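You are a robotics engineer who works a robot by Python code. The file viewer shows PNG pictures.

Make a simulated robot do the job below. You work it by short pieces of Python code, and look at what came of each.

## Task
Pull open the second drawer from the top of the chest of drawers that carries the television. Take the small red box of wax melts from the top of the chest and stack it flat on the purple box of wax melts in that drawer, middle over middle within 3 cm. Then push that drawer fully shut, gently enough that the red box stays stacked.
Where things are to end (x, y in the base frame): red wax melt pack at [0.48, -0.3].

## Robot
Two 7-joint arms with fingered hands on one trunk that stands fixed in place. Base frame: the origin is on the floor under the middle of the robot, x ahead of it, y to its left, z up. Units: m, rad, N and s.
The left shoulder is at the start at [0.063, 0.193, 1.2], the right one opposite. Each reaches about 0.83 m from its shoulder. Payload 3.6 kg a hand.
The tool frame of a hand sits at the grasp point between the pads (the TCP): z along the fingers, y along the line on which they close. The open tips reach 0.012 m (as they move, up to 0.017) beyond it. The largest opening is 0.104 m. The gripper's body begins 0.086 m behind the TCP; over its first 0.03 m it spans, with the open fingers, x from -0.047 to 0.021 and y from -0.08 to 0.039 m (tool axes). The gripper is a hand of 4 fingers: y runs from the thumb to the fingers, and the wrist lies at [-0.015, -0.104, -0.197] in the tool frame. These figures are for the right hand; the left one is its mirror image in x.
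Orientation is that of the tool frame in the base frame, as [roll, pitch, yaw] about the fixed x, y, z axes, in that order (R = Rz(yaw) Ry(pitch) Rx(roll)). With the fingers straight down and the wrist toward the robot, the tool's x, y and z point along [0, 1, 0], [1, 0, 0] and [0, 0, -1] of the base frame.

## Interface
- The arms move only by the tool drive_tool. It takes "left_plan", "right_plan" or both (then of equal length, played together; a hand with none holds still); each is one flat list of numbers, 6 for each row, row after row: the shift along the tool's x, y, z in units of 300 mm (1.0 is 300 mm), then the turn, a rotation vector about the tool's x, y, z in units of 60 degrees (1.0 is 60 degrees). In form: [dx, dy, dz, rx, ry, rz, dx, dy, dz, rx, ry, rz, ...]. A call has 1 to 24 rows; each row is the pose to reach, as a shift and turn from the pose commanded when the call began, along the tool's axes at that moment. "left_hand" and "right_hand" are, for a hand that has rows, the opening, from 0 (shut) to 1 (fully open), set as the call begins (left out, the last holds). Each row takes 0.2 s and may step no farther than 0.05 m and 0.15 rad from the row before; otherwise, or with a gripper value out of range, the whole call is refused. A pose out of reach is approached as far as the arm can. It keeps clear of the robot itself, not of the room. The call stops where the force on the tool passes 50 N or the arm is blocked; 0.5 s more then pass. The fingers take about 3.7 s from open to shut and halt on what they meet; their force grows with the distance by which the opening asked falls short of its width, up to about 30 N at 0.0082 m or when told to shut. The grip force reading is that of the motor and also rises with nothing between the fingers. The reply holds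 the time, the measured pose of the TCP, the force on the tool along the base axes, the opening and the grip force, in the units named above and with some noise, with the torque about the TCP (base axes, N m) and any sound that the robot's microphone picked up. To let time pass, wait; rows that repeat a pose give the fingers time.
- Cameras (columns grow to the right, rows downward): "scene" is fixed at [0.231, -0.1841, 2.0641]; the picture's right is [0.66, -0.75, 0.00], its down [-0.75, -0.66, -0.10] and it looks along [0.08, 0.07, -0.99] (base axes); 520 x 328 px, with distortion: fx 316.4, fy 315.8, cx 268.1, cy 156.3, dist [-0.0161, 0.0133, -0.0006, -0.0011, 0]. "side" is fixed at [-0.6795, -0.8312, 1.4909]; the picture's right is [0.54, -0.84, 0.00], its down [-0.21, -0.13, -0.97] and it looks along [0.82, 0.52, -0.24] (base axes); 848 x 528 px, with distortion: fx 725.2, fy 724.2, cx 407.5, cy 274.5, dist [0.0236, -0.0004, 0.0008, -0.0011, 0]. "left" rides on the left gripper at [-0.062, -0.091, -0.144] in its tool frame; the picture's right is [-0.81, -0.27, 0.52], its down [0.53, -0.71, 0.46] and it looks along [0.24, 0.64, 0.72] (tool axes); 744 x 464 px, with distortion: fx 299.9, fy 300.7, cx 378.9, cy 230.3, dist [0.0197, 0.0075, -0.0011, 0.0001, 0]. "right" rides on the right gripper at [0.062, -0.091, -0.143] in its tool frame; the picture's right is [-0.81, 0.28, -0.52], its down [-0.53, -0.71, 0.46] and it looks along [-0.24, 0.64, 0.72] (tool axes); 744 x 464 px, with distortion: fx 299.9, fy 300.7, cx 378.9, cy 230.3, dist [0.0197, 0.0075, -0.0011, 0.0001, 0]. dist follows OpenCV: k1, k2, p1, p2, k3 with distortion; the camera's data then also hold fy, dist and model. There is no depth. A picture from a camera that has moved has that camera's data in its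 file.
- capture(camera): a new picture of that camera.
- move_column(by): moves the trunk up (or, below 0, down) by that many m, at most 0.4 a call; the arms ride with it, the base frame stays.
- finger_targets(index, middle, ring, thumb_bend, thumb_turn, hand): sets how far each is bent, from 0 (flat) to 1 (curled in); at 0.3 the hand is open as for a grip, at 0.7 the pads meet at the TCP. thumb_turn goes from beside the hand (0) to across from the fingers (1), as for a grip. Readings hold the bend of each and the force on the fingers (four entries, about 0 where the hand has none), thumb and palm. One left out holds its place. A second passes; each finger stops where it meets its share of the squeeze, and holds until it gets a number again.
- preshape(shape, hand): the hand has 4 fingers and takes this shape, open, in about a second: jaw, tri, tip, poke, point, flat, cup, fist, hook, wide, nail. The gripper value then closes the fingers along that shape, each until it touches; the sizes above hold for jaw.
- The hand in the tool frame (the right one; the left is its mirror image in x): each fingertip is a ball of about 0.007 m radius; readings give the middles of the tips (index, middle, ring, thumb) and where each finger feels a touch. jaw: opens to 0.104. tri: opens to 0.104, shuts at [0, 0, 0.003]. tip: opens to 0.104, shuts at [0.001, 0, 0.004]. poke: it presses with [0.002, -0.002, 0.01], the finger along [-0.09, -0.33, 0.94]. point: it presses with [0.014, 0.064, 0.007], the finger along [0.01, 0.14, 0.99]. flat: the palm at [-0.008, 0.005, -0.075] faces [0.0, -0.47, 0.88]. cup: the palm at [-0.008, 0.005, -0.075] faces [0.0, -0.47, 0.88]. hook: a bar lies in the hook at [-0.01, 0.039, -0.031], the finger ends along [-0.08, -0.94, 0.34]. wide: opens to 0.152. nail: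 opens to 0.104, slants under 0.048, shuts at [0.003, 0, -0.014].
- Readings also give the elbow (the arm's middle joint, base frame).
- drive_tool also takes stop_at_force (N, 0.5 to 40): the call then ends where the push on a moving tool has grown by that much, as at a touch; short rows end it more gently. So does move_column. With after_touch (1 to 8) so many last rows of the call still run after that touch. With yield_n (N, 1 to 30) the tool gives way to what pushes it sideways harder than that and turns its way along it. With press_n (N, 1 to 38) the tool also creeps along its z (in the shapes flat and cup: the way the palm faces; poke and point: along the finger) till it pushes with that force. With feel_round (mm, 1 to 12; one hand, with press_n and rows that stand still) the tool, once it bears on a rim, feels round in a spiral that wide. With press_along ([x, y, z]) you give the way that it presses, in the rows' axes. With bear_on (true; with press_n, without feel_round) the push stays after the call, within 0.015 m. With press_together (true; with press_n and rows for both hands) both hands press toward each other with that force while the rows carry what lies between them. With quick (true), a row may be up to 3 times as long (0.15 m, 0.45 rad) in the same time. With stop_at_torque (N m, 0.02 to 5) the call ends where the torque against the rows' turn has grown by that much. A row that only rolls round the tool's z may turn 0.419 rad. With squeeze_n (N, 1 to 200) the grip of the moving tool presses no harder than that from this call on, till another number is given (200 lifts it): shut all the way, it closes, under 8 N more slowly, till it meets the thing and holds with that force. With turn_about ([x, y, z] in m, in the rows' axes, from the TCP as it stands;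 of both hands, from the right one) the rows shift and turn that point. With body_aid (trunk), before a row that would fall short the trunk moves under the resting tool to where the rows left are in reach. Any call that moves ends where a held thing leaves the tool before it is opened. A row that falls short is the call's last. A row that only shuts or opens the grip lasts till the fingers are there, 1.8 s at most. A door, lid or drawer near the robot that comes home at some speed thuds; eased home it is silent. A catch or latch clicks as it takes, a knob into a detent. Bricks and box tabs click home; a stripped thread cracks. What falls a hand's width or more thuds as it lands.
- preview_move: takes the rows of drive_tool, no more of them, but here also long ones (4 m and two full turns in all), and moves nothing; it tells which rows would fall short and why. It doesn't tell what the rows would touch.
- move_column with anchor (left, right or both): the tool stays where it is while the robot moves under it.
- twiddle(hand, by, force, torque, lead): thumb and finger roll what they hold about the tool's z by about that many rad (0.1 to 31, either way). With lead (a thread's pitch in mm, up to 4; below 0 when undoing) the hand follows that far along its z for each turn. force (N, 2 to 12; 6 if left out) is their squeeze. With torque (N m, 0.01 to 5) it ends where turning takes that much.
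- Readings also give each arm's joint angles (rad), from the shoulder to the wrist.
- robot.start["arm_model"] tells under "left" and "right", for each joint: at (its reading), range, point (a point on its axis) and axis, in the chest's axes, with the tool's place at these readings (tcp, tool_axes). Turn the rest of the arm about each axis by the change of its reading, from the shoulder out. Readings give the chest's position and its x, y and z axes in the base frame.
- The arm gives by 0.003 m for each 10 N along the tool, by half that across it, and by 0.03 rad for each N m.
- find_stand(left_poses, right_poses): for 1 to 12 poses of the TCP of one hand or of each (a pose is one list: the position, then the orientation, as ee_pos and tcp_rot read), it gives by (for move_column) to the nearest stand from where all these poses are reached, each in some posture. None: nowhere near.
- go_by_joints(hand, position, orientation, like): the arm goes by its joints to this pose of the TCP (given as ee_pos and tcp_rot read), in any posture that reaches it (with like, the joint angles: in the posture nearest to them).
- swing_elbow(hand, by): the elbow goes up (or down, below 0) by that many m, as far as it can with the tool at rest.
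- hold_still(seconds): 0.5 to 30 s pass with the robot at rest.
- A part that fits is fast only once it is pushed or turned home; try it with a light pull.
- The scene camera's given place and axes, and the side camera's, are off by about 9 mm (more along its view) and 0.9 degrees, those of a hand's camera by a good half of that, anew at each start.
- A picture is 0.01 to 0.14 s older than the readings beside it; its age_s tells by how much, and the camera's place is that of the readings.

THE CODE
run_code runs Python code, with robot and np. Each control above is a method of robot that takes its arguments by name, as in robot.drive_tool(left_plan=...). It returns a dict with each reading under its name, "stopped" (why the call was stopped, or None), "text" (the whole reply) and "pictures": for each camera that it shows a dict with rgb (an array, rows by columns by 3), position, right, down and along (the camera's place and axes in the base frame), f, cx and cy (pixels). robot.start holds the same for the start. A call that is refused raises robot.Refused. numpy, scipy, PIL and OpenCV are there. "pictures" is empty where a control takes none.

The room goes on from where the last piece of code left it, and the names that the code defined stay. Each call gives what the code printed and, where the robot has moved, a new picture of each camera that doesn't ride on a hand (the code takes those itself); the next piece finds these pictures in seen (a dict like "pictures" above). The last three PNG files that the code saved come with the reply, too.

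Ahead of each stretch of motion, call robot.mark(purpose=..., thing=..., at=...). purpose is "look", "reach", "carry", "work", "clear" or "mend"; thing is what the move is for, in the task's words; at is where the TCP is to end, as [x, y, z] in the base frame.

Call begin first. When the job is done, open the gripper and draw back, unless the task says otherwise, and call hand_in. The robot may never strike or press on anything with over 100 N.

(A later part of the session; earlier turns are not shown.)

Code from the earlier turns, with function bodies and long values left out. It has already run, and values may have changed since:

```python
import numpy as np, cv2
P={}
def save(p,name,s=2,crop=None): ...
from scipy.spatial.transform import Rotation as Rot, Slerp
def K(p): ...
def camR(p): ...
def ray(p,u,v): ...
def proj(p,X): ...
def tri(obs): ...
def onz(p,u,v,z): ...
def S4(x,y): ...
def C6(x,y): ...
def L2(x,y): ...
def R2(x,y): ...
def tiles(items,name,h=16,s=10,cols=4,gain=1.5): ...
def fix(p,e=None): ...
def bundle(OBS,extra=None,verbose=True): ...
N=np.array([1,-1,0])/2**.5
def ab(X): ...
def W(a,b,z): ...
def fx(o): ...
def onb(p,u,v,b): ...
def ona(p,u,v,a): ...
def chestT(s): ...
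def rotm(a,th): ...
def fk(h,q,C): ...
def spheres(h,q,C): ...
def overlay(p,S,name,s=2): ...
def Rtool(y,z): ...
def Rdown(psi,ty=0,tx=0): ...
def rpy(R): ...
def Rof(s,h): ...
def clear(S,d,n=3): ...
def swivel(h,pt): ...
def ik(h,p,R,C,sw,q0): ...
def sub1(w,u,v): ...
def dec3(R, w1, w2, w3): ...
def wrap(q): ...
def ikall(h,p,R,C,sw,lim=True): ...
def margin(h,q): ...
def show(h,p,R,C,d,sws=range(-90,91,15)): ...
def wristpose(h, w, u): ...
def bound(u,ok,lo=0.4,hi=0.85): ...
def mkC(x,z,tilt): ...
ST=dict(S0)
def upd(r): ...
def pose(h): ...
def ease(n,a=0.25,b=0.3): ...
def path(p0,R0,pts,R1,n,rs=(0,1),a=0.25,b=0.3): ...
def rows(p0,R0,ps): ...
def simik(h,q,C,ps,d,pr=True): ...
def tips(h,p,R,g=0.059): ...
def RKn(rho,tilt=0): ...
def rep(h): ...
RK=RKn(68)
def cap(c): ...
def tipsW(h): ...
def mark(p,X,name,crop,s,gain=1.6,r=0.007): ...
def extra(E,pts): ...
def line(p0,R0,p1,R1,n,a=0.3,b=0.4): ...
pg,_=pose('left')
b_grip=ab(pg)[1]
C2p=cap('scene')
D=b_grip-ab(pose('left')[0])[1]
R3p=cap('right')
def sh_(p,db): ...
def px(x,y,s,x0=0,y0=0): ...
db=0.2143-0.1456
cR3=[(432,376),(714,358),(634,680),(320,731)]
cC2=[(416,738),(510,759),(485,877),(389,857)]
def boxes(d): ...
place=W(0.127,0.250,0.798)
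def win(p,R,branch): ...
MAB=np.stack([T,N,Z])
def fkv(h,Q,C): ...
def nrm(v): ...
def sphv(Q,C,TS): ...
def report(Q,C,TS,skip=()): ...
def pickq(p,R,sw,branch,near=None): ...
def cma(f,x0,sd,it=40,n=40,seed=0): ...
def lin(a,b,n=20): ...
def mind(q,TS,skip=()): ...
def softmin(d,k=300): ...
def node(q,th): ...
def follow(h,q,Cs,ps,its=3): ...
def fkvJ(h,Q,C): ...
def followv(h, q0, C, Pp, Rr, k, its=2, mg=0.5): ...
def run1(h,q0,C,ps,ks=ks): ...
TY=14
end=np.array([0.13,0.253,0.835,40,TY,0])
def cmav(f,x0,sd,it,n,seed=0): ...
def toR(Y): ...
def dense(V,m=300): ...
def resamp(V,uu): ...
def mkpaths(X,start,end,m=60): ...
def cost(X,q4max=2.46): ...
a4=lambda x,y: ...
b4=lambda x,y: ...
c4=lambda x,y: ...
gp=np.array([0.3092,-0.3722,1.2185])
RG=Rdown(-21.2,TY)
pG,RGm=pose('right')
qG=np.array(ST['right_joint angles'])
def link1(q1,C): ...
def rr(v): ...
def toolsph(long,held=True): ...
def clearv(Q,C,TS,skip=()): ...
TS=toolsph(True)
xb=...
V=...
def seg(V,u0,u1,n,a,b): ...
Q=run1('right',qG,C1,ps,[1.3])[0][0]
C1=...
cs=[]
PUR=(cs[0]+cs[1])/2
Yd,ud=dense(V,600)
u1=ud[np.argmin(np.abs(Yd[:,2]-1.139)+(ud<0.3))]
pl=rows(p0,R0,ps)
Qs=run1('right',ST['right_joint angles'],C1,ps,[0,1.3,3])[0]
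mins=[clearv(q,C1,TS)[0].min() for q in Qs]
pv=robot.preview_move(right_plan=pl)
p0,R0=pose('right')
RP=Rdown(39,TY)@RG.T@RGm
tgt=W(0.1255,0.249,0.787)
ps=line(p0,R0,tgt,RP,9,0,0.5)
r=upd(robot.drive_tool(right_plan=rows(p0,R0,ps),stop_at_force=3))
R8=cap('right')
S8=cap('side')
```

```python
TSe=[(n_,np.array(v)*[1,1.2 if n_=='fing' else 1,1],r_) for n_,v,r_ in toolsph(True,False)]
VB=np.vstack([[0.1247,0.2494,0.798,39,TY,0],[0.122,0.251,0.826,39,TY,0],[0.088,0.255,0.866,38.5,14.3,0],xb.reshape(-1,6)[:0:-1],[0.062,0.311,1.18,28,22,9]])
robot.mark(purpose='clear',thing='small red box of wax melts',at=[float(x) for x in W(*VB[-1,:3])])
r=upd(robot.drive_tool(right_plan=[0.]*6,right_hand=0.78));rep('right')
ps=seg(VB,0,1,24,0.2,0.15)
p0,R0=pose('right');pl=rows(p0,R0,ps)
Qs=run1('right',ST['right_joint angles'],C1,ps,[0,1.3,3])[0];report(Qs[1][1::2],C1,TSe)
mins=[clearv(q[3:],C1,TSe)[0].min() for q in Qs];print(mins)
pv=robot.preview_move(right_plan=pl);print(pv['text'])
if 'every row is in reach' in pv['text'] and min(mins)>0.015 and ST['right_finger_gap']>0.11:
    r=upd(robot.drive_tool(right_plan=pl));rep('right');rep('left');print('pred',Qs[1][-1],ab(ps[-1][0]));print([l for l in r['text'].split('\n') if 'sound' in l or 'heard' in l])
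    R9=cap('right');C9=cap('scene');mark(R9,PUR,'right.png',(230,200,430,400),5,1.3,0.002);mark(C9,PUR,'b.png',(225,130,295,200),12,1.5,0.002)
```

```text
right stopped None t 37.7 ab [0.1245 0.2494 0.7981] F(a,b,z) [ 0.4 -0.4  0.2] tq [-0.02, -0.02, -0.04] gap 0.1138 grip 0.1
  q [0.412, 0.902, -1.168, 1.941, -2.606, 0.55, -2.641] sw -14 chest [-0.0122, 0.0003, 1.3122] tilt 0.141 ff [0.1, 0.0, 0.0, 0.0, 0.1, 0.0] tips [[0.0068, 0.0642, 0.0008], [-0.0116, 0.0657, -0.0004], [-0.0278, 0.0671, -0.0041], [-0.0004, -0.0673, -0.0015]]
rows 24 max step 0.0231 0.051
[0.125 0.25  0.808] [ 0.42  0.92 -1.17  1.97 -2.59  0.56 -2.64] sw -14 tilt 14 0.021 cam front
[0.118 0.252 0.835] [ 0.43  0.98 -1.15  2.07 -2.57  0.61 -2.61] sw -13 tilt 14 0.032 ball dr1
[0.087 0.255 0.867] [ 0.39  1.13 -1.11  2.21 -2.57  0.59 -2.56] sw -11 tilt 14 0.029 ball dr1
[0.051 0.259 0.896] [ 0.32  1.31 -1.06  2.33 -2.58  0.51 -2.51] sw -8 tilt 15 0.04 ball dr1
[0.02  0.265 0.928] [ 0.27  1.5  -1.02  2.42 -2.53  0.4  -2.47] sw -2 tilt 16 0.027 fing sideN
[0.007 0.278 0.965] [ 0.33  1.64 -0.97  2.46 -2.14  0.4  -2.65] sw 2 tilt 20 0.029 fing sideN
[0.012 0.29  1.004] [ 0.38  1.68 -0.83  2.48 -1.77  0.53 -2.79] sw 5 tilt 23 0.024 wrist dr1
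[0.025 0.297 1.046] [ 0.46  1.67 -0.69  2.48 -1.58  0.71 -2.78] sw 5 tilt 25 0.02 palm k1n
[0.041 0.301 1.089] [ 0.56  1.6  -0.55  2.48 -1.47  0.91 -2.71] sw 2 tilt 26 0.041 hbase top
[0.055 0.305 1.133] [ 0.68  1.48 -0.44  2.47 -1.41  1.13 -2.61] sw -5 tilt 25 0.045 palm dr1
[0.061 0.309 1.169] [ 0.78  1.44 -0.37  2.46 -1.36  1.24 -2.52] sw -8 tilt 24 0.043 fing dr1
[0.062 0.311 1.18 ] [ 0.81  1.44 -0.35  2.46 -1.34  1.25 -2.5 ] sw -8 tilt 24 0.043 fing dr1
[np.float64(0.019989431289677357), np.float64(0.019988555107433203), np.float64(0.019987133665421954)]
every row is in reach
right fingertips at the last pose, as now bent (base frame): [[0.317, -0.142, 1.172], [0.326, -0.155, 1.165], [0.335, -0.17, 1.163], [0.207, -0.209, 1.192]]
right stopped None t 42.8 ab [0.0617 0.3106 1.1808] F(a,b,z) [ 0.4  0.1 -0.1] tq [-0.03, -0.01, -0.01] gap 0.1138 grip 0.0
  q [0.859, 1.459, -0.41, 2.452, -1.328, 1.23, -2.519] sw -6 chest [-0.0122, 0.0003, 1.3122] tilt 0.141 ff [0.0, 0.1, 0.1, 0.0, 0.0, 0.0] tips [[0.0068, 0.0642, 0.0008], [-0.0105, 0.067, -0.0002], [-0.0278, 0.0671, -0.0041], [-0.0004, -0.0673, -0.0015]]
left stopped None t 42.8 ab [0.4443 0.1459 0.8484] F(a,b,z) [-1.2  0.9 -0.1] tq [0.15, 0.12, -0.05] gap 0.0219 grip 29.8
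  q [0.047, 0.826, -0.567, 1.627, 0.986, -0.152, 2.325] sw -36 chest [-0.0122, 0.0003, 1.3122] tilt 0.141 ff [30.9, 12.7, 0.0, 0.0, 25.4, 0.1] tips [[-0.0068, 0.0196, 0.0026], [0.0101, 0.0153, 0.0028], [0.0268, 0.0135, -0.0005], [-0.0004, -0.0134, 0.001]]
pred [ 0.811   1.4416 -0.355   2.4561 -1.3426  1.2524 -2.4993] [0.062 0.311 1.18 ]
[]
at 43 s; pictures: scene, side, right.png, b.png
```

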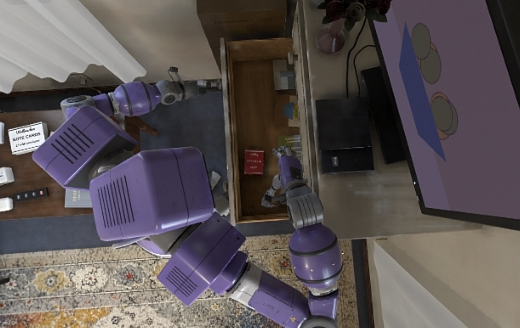

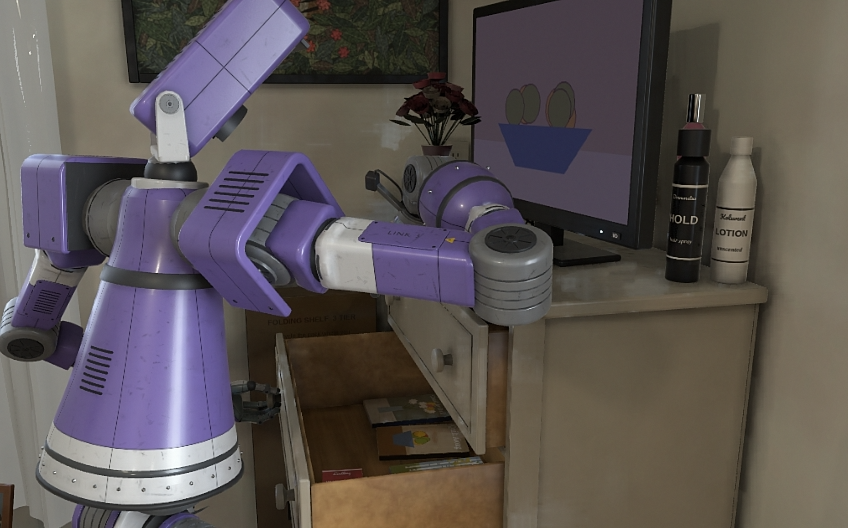

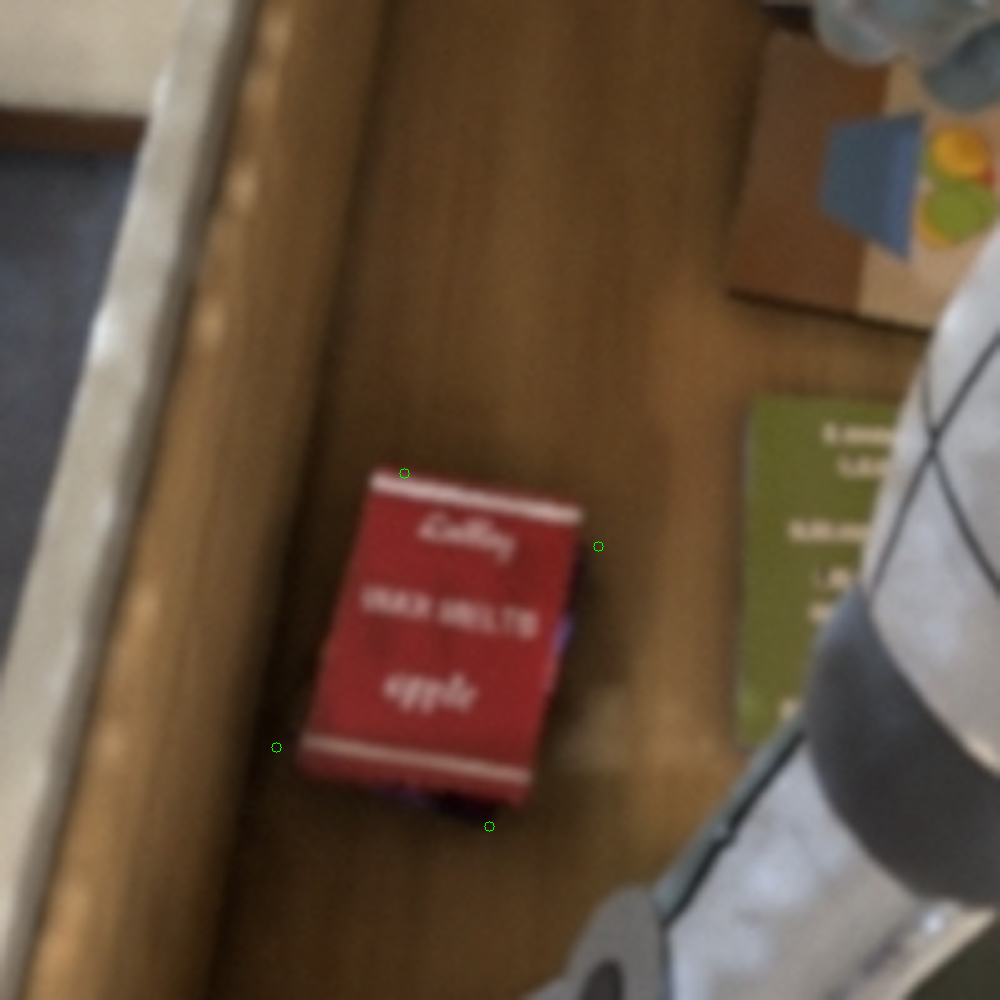

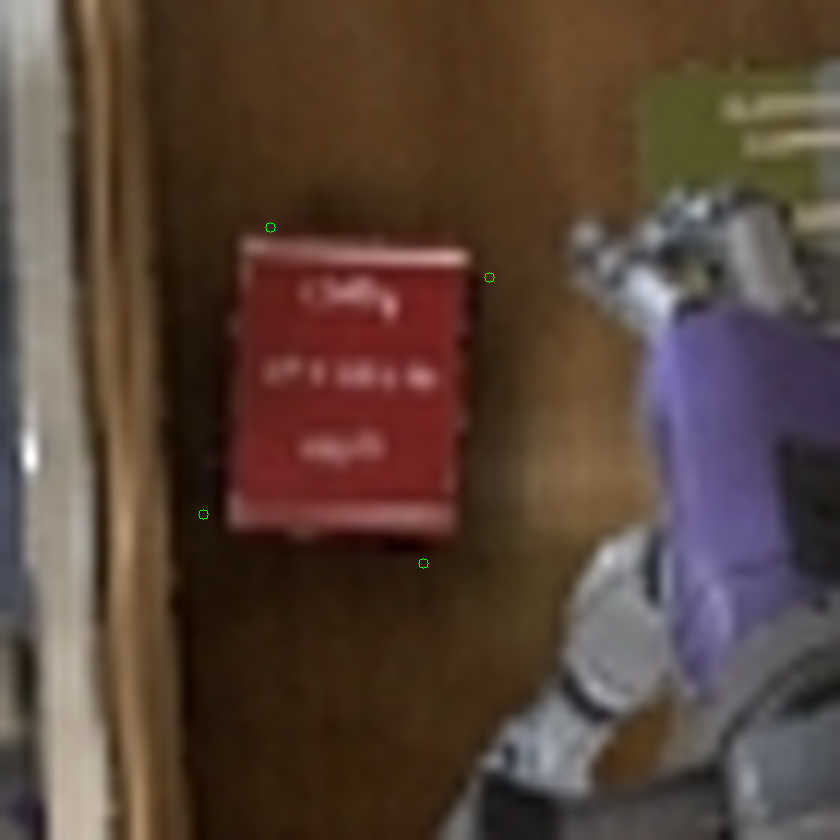

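```python
Qr=np.array([onz(fix(R9),*px(*c,5,230,200),0.804) for c in [(374,467),(584,502),(523,806),(296,770)]]);print('red',ab(Qr.mean(0)),'purple',ab(PUR.mean(0)),np.linalg.norm(Qr-np.roll(Qr,1,0),axis=1),'shut ->',Qr.mean(0)+D*N)
p0,R0=pose('left');print(Rot.from_matrix(RK.T@R0).as_rotvec())
dist=b_grip-ab(p0)[1]-0.018
ps=line(p0,RK,p0+dist*N,RK,22,0.3,0.35);pl=rows(p0,RK,ps)
full=line(p0,RK,p0+(dist+0.035)*N,RK,22,0.3,0.35)
print(run1('left',ST['left_joint angles'],C1,full,[1.3])[0][0][::3])
pv=robot.preview_move(left_plan=rows(p0,RK,full));print(pv['text'])
if 'every row is in reach' in pv['text']:
    robot.mark(purpose='work',thing='second drawer from the top: push it gently shut',at=[float(x) for x in pg])
    r=upd(robot.drive_tool(left_plan=pl));rep('left');rep('right');print([l for l in r['text'].split('\n') if 'sound' in l or 'heard' in l],r.get('left_touch'))
    S10=cap('side');save(S10,'side.png',5,(330,320,540,528));save(cap('left'),'left.png')
```

```text
red [0.1231 0.2498 0.804 ] purple [0.1242 0.2479 0.78  ] [0.1019 0.0762 0.102  0.0739] shut -> [ 0.4741 -0.3     0.804 ]
[0.0049 0.0174 0.012 ]
rows 22 max step 0.0188 0
[[ 0.0233  0.796  -0.5243  1.6335  0.9596 -0.1755  2.3392]
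 [ 0.0641  0.7202 -0.504   1.6086  0.9083 -0.239   2.3417]
 [ 0.1677  0.5711 -0.4928  1.5307  0.81   -0.3378  2.3489]
 [ 0.3039  0.4123 -0.5077  1.3918  0.7219 -0.3966  2.3507]
 [ 0.4534  0.2647 -0.5367  1.1931  0.6734 -0.397   2.3376]
 [ 0.6235  0.129  -0.5875  0.9207  0.7016 -0.3339  2.2926]
 [ 0.7745  0.039  -0.6847  0.6555  0.8781 -0.2362  2.1834]
 [ 0.8494  0.0005 -0.7719  0.5174  1.1085 -0.1804  2.0329]]
rows 22 max step 0.0211 0
every row is in reach
left fingertips at the last pose, as now bent (base frame): [[0.648, -0.008, 0.835], [0.635, -0.02, 0.831], [0.622, -0.029, 0.826], [0.634, -0.019, 0.863]]
left stopped None t 47.4 ab [0.4443 0.4214 0.8487] F(a,b,z) [ 4.5 -6.7  3.7] tq [0.31, 0.19, 0.06] gap 0.0225 grip 30.3
  q [0.663, 0.099, -0.6, 0.846, 0.728, -0.316, 2.246] sw -56 chest [-0.0128, 0.0011, 1.3115] tilt 0.139 ff [34.1, 10.8, 0.0, 0.0, 26.1, 0.0] tips [[-0.0067, 0.0173, 0.0031], [0.011, 0.0136, 0.0019], [0.0268, 0.0135, -0.0005], [-0.0006, -0.0152, 0.0008]]
right stopped None t 47.4 ab [0.0628 0.3107 1.1805] F(a,b,z) [-0.8  0.2  0. ] tq [0.02, -0.01, 0.0] gap 0.1138 grip 0.1
  q [0.855, 1.459, -0.412, 2.45, -1.33, 1.229, -2.52] sw -6 chest [-0.0128, 0.0011, 1.3115] tilt 0.139 ff [0.0, 0.0, 0.1, 0.1, 0.0, 0.0] tips [[0.0068, 0.0642, 0.0008], [-0.0105, 0.067, -0.0002], [-0.0278, 0.0671, -0.0041], [-0.0004, -0.0673, -0.0015]]
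[] [[-0.0078, 0.0215, 0.0001], [0.007, 0.0117, 0.0069], None, [-0.001, -0.0157, -0.008]]
at 47 s; pictures: scene, side, side.png, left.png
```

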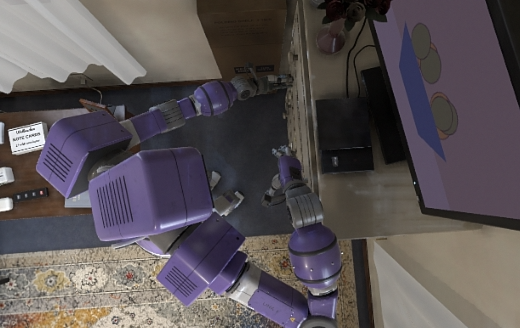

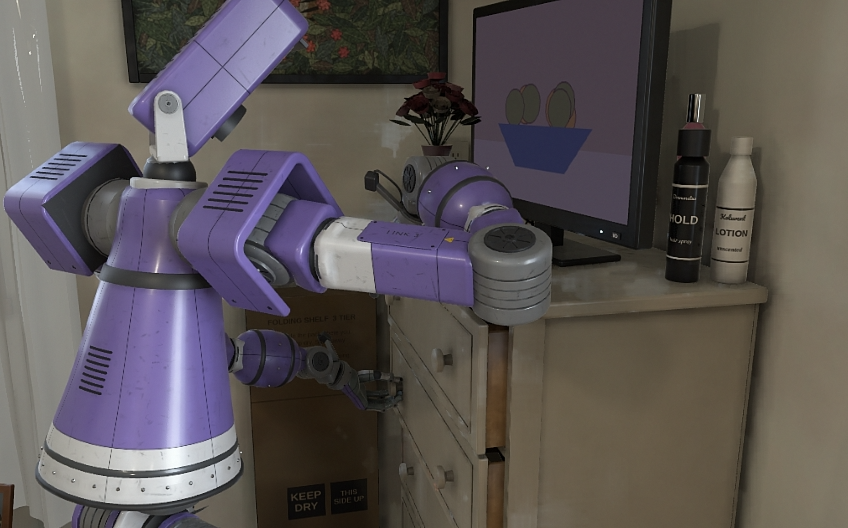

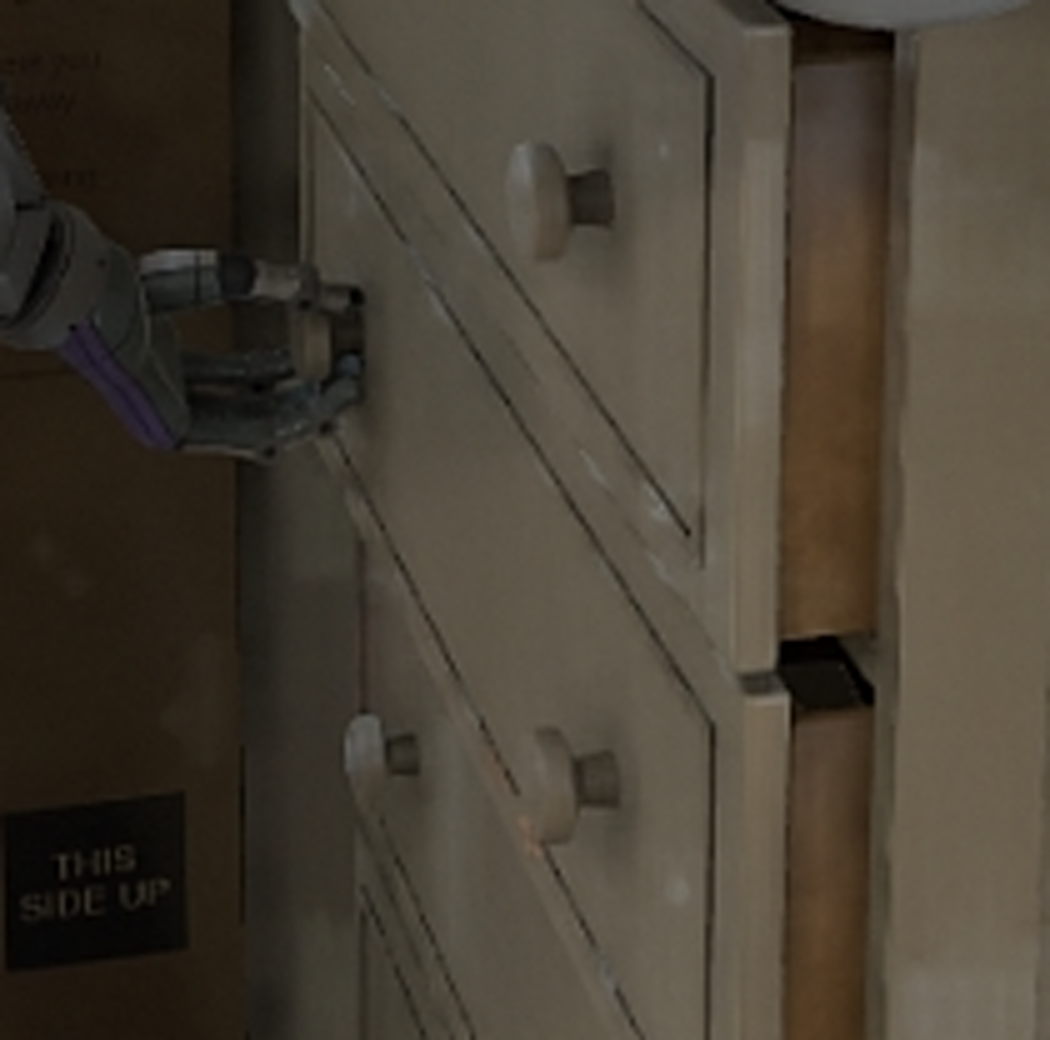

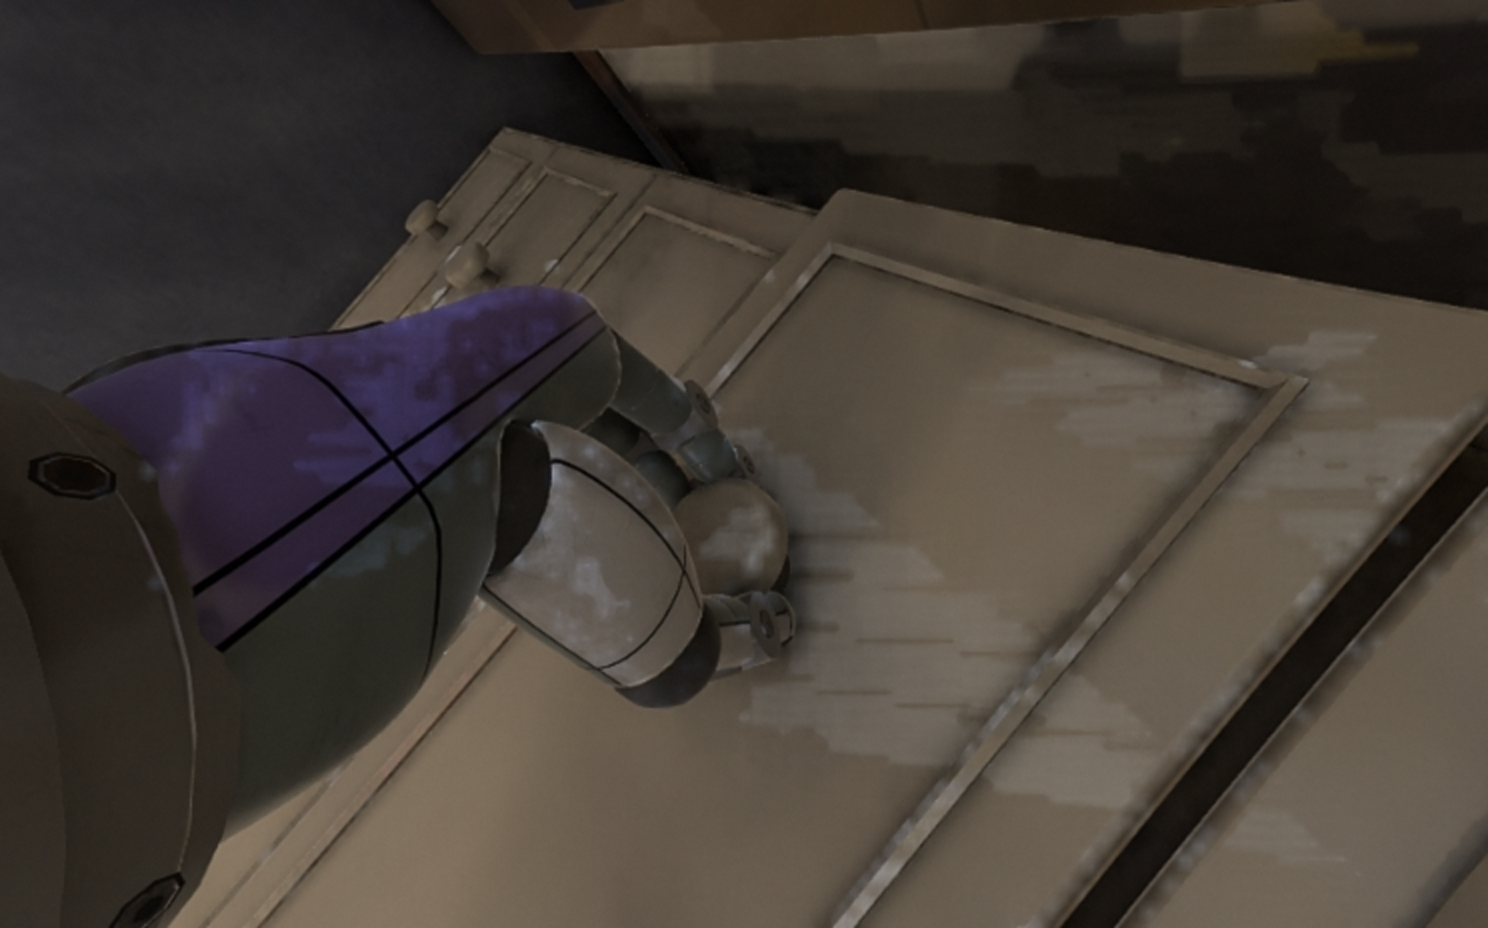

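```python
p0,R0=pose('left')
r=upd(robot.drive_tool(left_plan=rows(p0,RK,line(p0,RK,p0+0.035*N,RK,12,0.1,0.3)),stop_at_force=10));rep('left');print([l for l in r['text'].split('\n') if 'sound' in l or 'heard' in l],r.get('left_touch'))
S11=cap('side')
def shift(A,B,box):
    x0,y0,x1,y1=box;g=lambda p:cv2.resize(cv2.cvtColor(np.asarray(p['rgb']).astype(np.uint8),cv2.COLOR_RGB2GRAY),None,fx=5,fy=5,interpolation=cv2.INTER_CUBIC)
    a,b=g(A),g(B);m=cv2.matchTemplate(b[(y0-4)*5:(y1+4)*5,(x0-18)*5:(x1+18)*5],a[y0*5:y1*5,x0*5:x1*5],cv2.TM_CCOEFF_NORMED);_,mx,_,l=cv2.minMaxLoc(m);return (l[0]/5-18,l[1]/5-4,round(mx,2))
print('2nd knob',shift(P['side'],S11,(445,460,472,490)),'edge',shift(P['side'],S11,(483,460,503,520)),'top knob',shift(P['side'],S11,(428,345,456,375)))
save(np.hstack([P['side']['rgb'][330:528,400:530],S11['rgb'][330:528,400:530]]),'a.png',5)
```

```text
rows 12 max step 0.0036 0
left stopped stopped in row 10 (left hand): the force on the tool changed by as much as was asked; the commanded pose now lies on the row's line, as far along as the tool got t 49.9 ab [0.445  0.446  0.8475] F(a,b,z) [-1.8 -3.9  5.7] tq [0.18, 0.06, -0.09] gap 0.0217 grip 30.8
  q [0.78, 0.033, -0.677, 0.634, 0.892, -0.232, 2.138] sw -52 chest [-0.0133, 0.0008, 1.3115] tilt 0.138 ff [25.5, 9.6, 0.1, 0.0, 33.1, 0.0] tips [[-0.0057, 0.0166, 0.0022], [0.0117, 0.0131, 0.0017], [0.0268, 0.0135, -0.0005], [-0.0005, -0.0142, 0.0014]]
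['heard: thud'] [[-0.0072, 0.02, -0.0039], [0.0077, 0.0099, 0.0069], None, [-0.001, -0.0162, -0.0074]]
2nd knob (0.0, 0.0, 0.99) edge (0.0, 0.20000000000000018, 0.99) top knob (0.0, 0.0, 0.98)
at 50 s; pictures: scene, side, a.png
```

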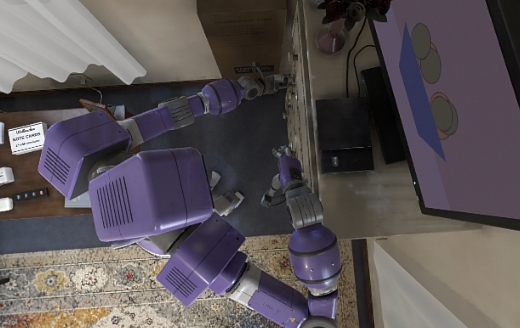

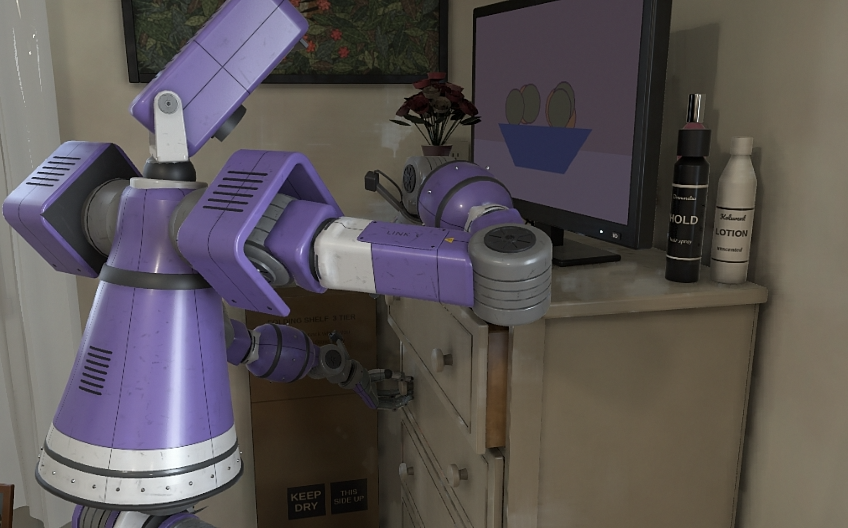

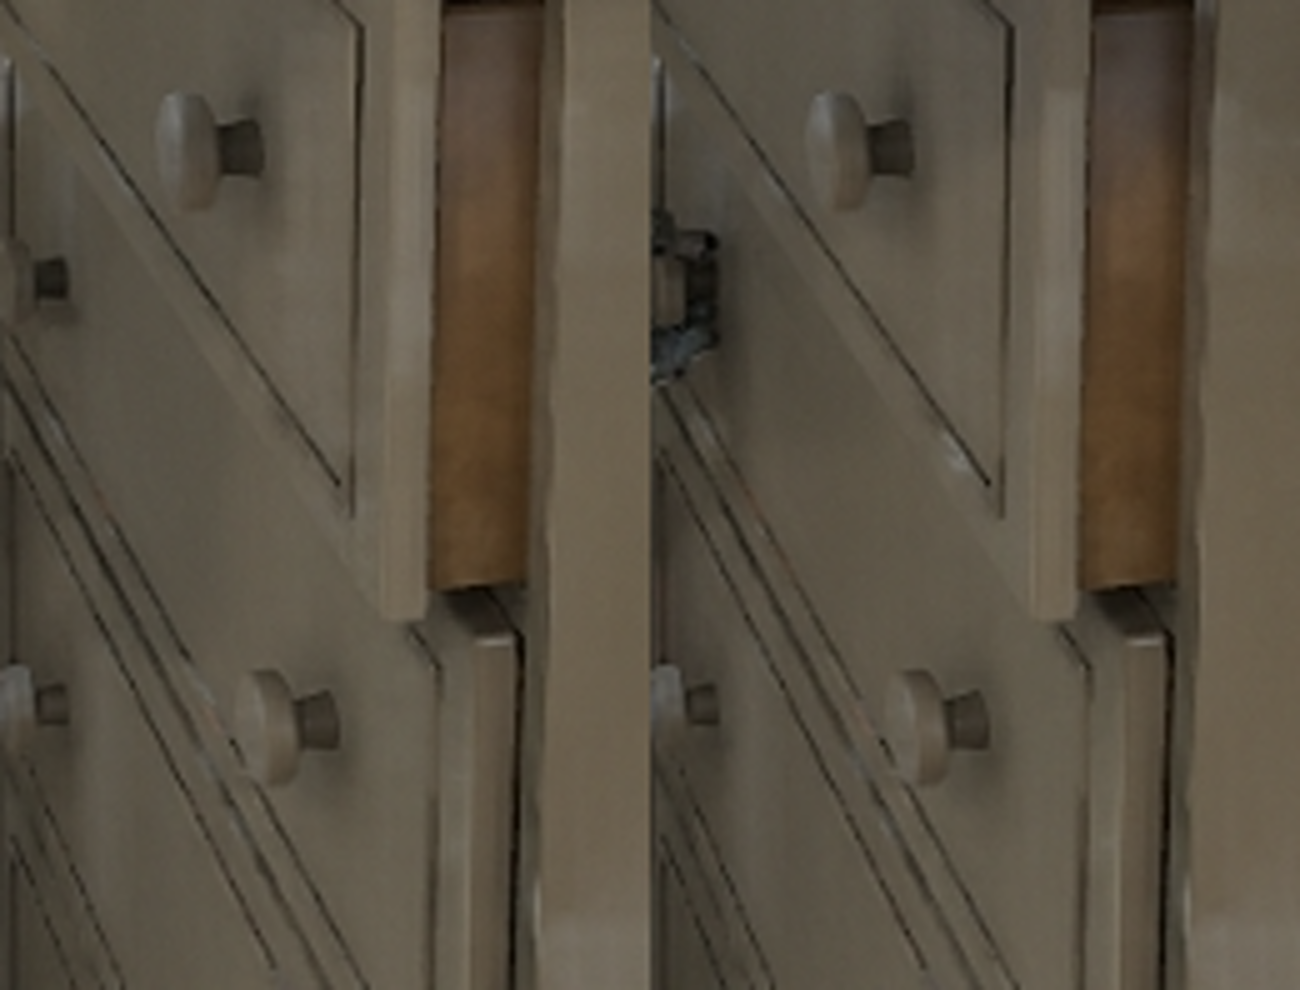

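```python
p0,R0=pose('left');pe=W(0.44,0.29,0.865)
robot.mark(purpose='clear',thing='knob of the second drawer from the top',at=[float(x) for x in pe])
r=upd(robot.drive_tool(left_plan=[0.]*6,left_hand=0.68));rep('left')
if ST['left_finger_gap']>0.055:
    p0,R0=pose('left')
    r=upd(robot.drive_tool(left_plan=rows(p0,R0,path(p0,R0,[p0-0.05*N],pe,R0,9,a=0.35,b=0.35) if False else path(p0,R0,[p0-0.05*N,pe],R0,9,a=0.35,b=0.35)),left_hand=1.0));rep('left');rep('right');print([l for l in r['text'].split('\n') if 'heard' in l])
S12=cap('side');C12=cap('scene')
print('2nd knob',shift(P['side'],S12,(445,460,472,490)),'edge',shift(P['side'],S12,(483,460,503,520)),'top knob',shift(P['side'],S12,(428,345,456,375)))
save(np.vstack([P['scene']['rgb'],C12['rgb']]),'a.png',2.5);save(cap('right'),'right.png');save(cap('left'),'left.png')
```

```text
left stopped None t 52.0 ab [0.446  0.4458 0.8456] F(a,b,z) [-0.6 -4.8  2.3] tq [0.07, 0.07, -0.02] gap 0.0724 grip 2.2
  q [0.777, 0.035, -0.672, 0.639, 0.881, -0.237, 2.145] sw -52 chest [-0.0128, 0.0006, 1.3115] tilt 0.139 ff [0.0, 3.2, 0.0, 0.0, 1.2, 0.0] tips [[-0.0059, 0.0433, 0.0036], [0.0113, 0.042, 0.0038], [0.0273, 0.0429, 0.0006], [-0.0002, -0.0466, 0.003]]
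rows 9 max step 0.027 0
left stopped None t 54.2 ab [0.4393 0.291  0.8655] F(a,b,z) [-0.1  0.4 -0.2] tq [0.01, 0.01, -0.01] gap 0.0959 grip 0.0
  q [0.281, 0.389, -0.456, 1.464, 0.646, -0.475, 2.37] sw -56 chest [-0.0128, 0.0013, 1.3124] tilt 0.139 ff [0.1, 0.0, 0.0, 0.1, 0.0, 0.1] tips [[-0.0062, 0.0589, 0.0034], [0.0109, 0.0591, 0.0038], [0.0278, 0.0606, 0.0006], [0.0008, -0.0606, 0.001]]
right stopped None t 54.2 ab [0.0627 0.3113 1.1805] F(a,b,z) [-1.1  0.4  0.1] tq [0.04, -0.02, -0.02] gap 0.1138 grip 0.1
  q [0.855, 1.459, -0.412, 2.45, -1.33, 1.229, -2.52] sw -6 chest [-0.0128, 0.0013, 1.3124] tilt 0.139 ff [0.0, 0.1, 0.0, 0.1, 0.0, 0.0] tips [[0.0068, 0.0642, 0.0008], [-0.0105, 0.067, -0.0002], [-0.0278, 0.0671, -0.0041], [-0.0004, -0.0673, -0.0015]]
[]
2nd knob (0.0, 0.0, 0.99) edge (0.0, 0.0, 0.99) top knob (0.1999999999999993, 0.0, 0.98)
at 56 s; pictures: scene, side, a.png, right.png, left.png
```

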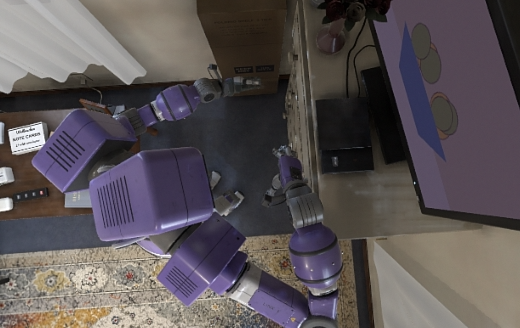

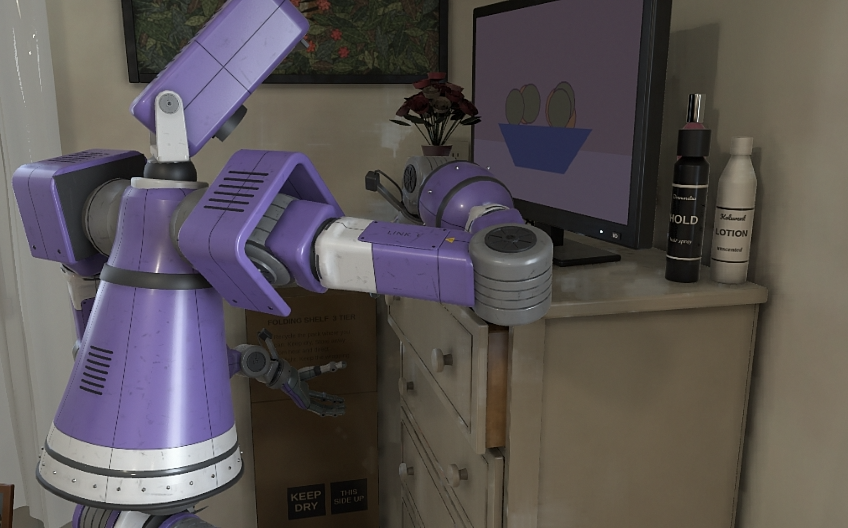

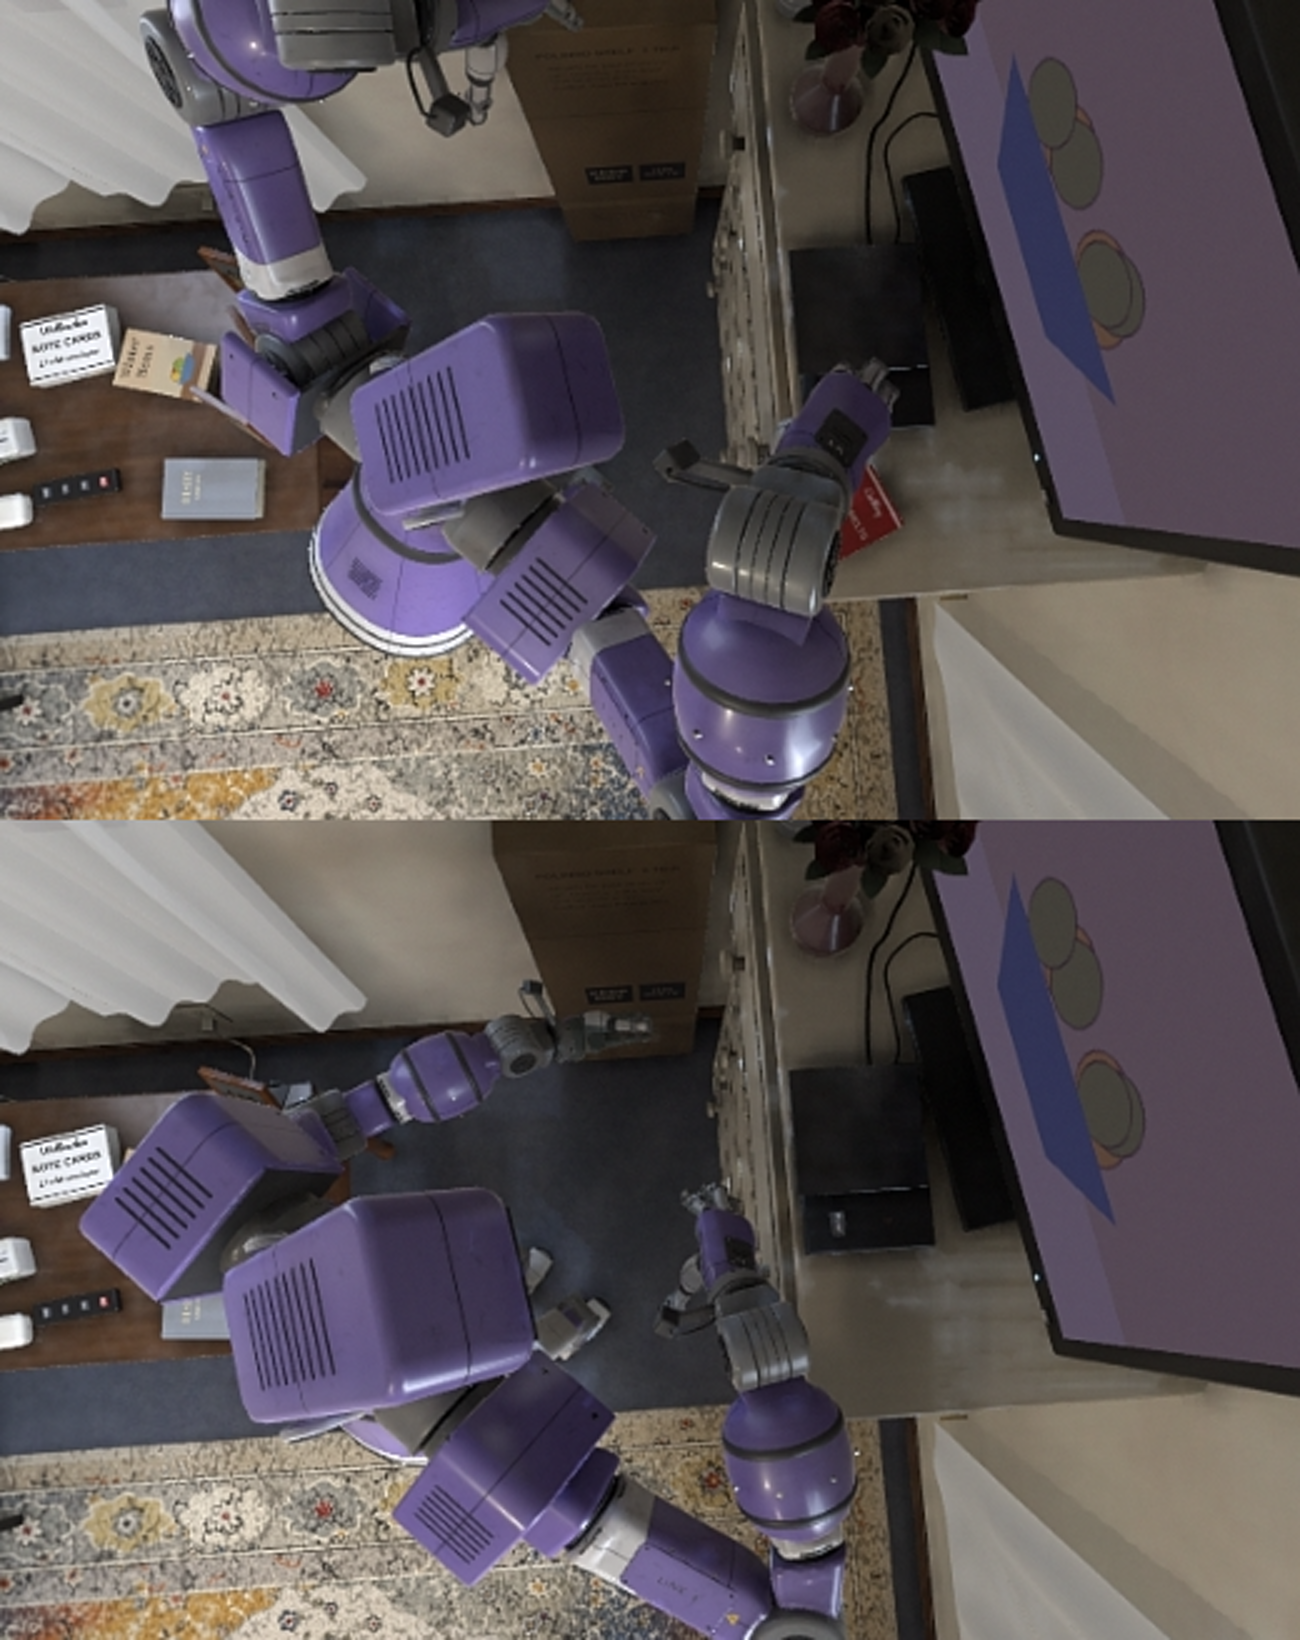

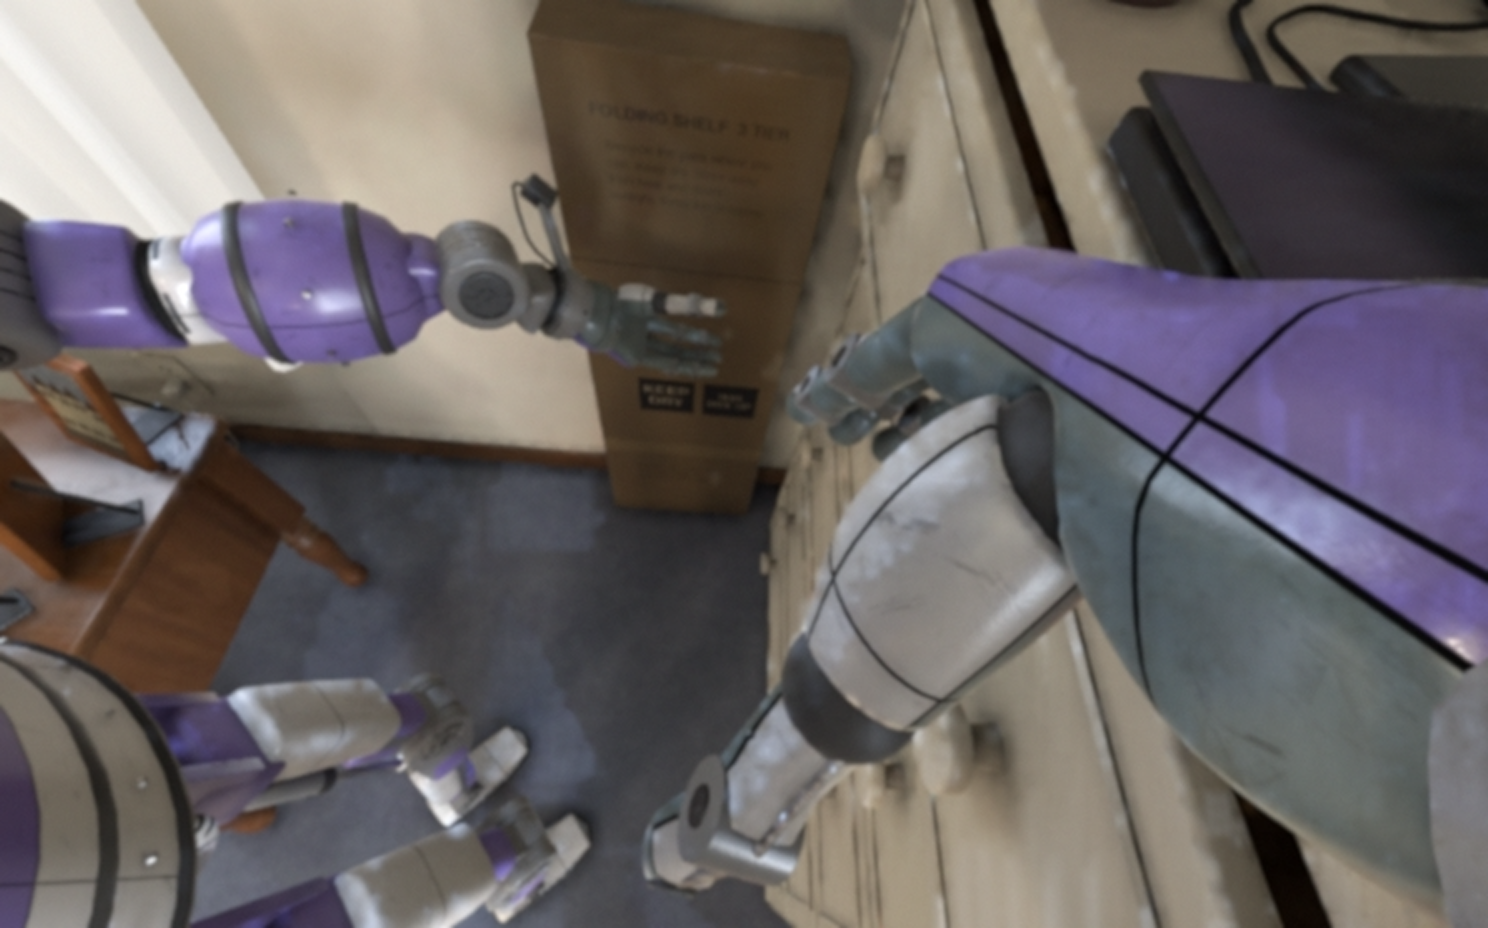

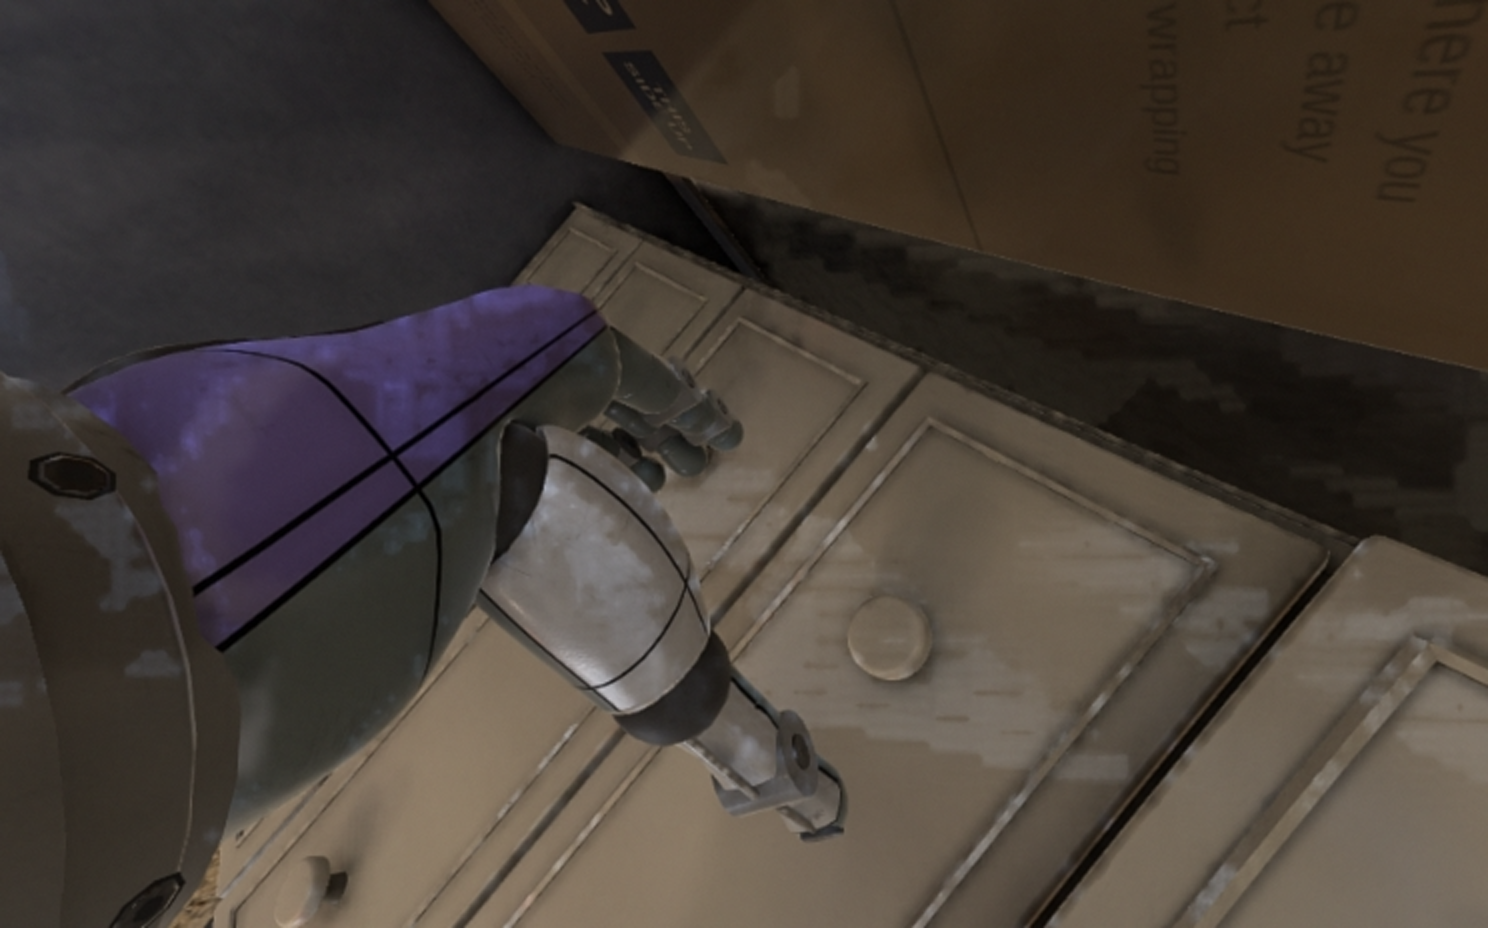

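Request:
hand_in()

```text
Handed in.
```

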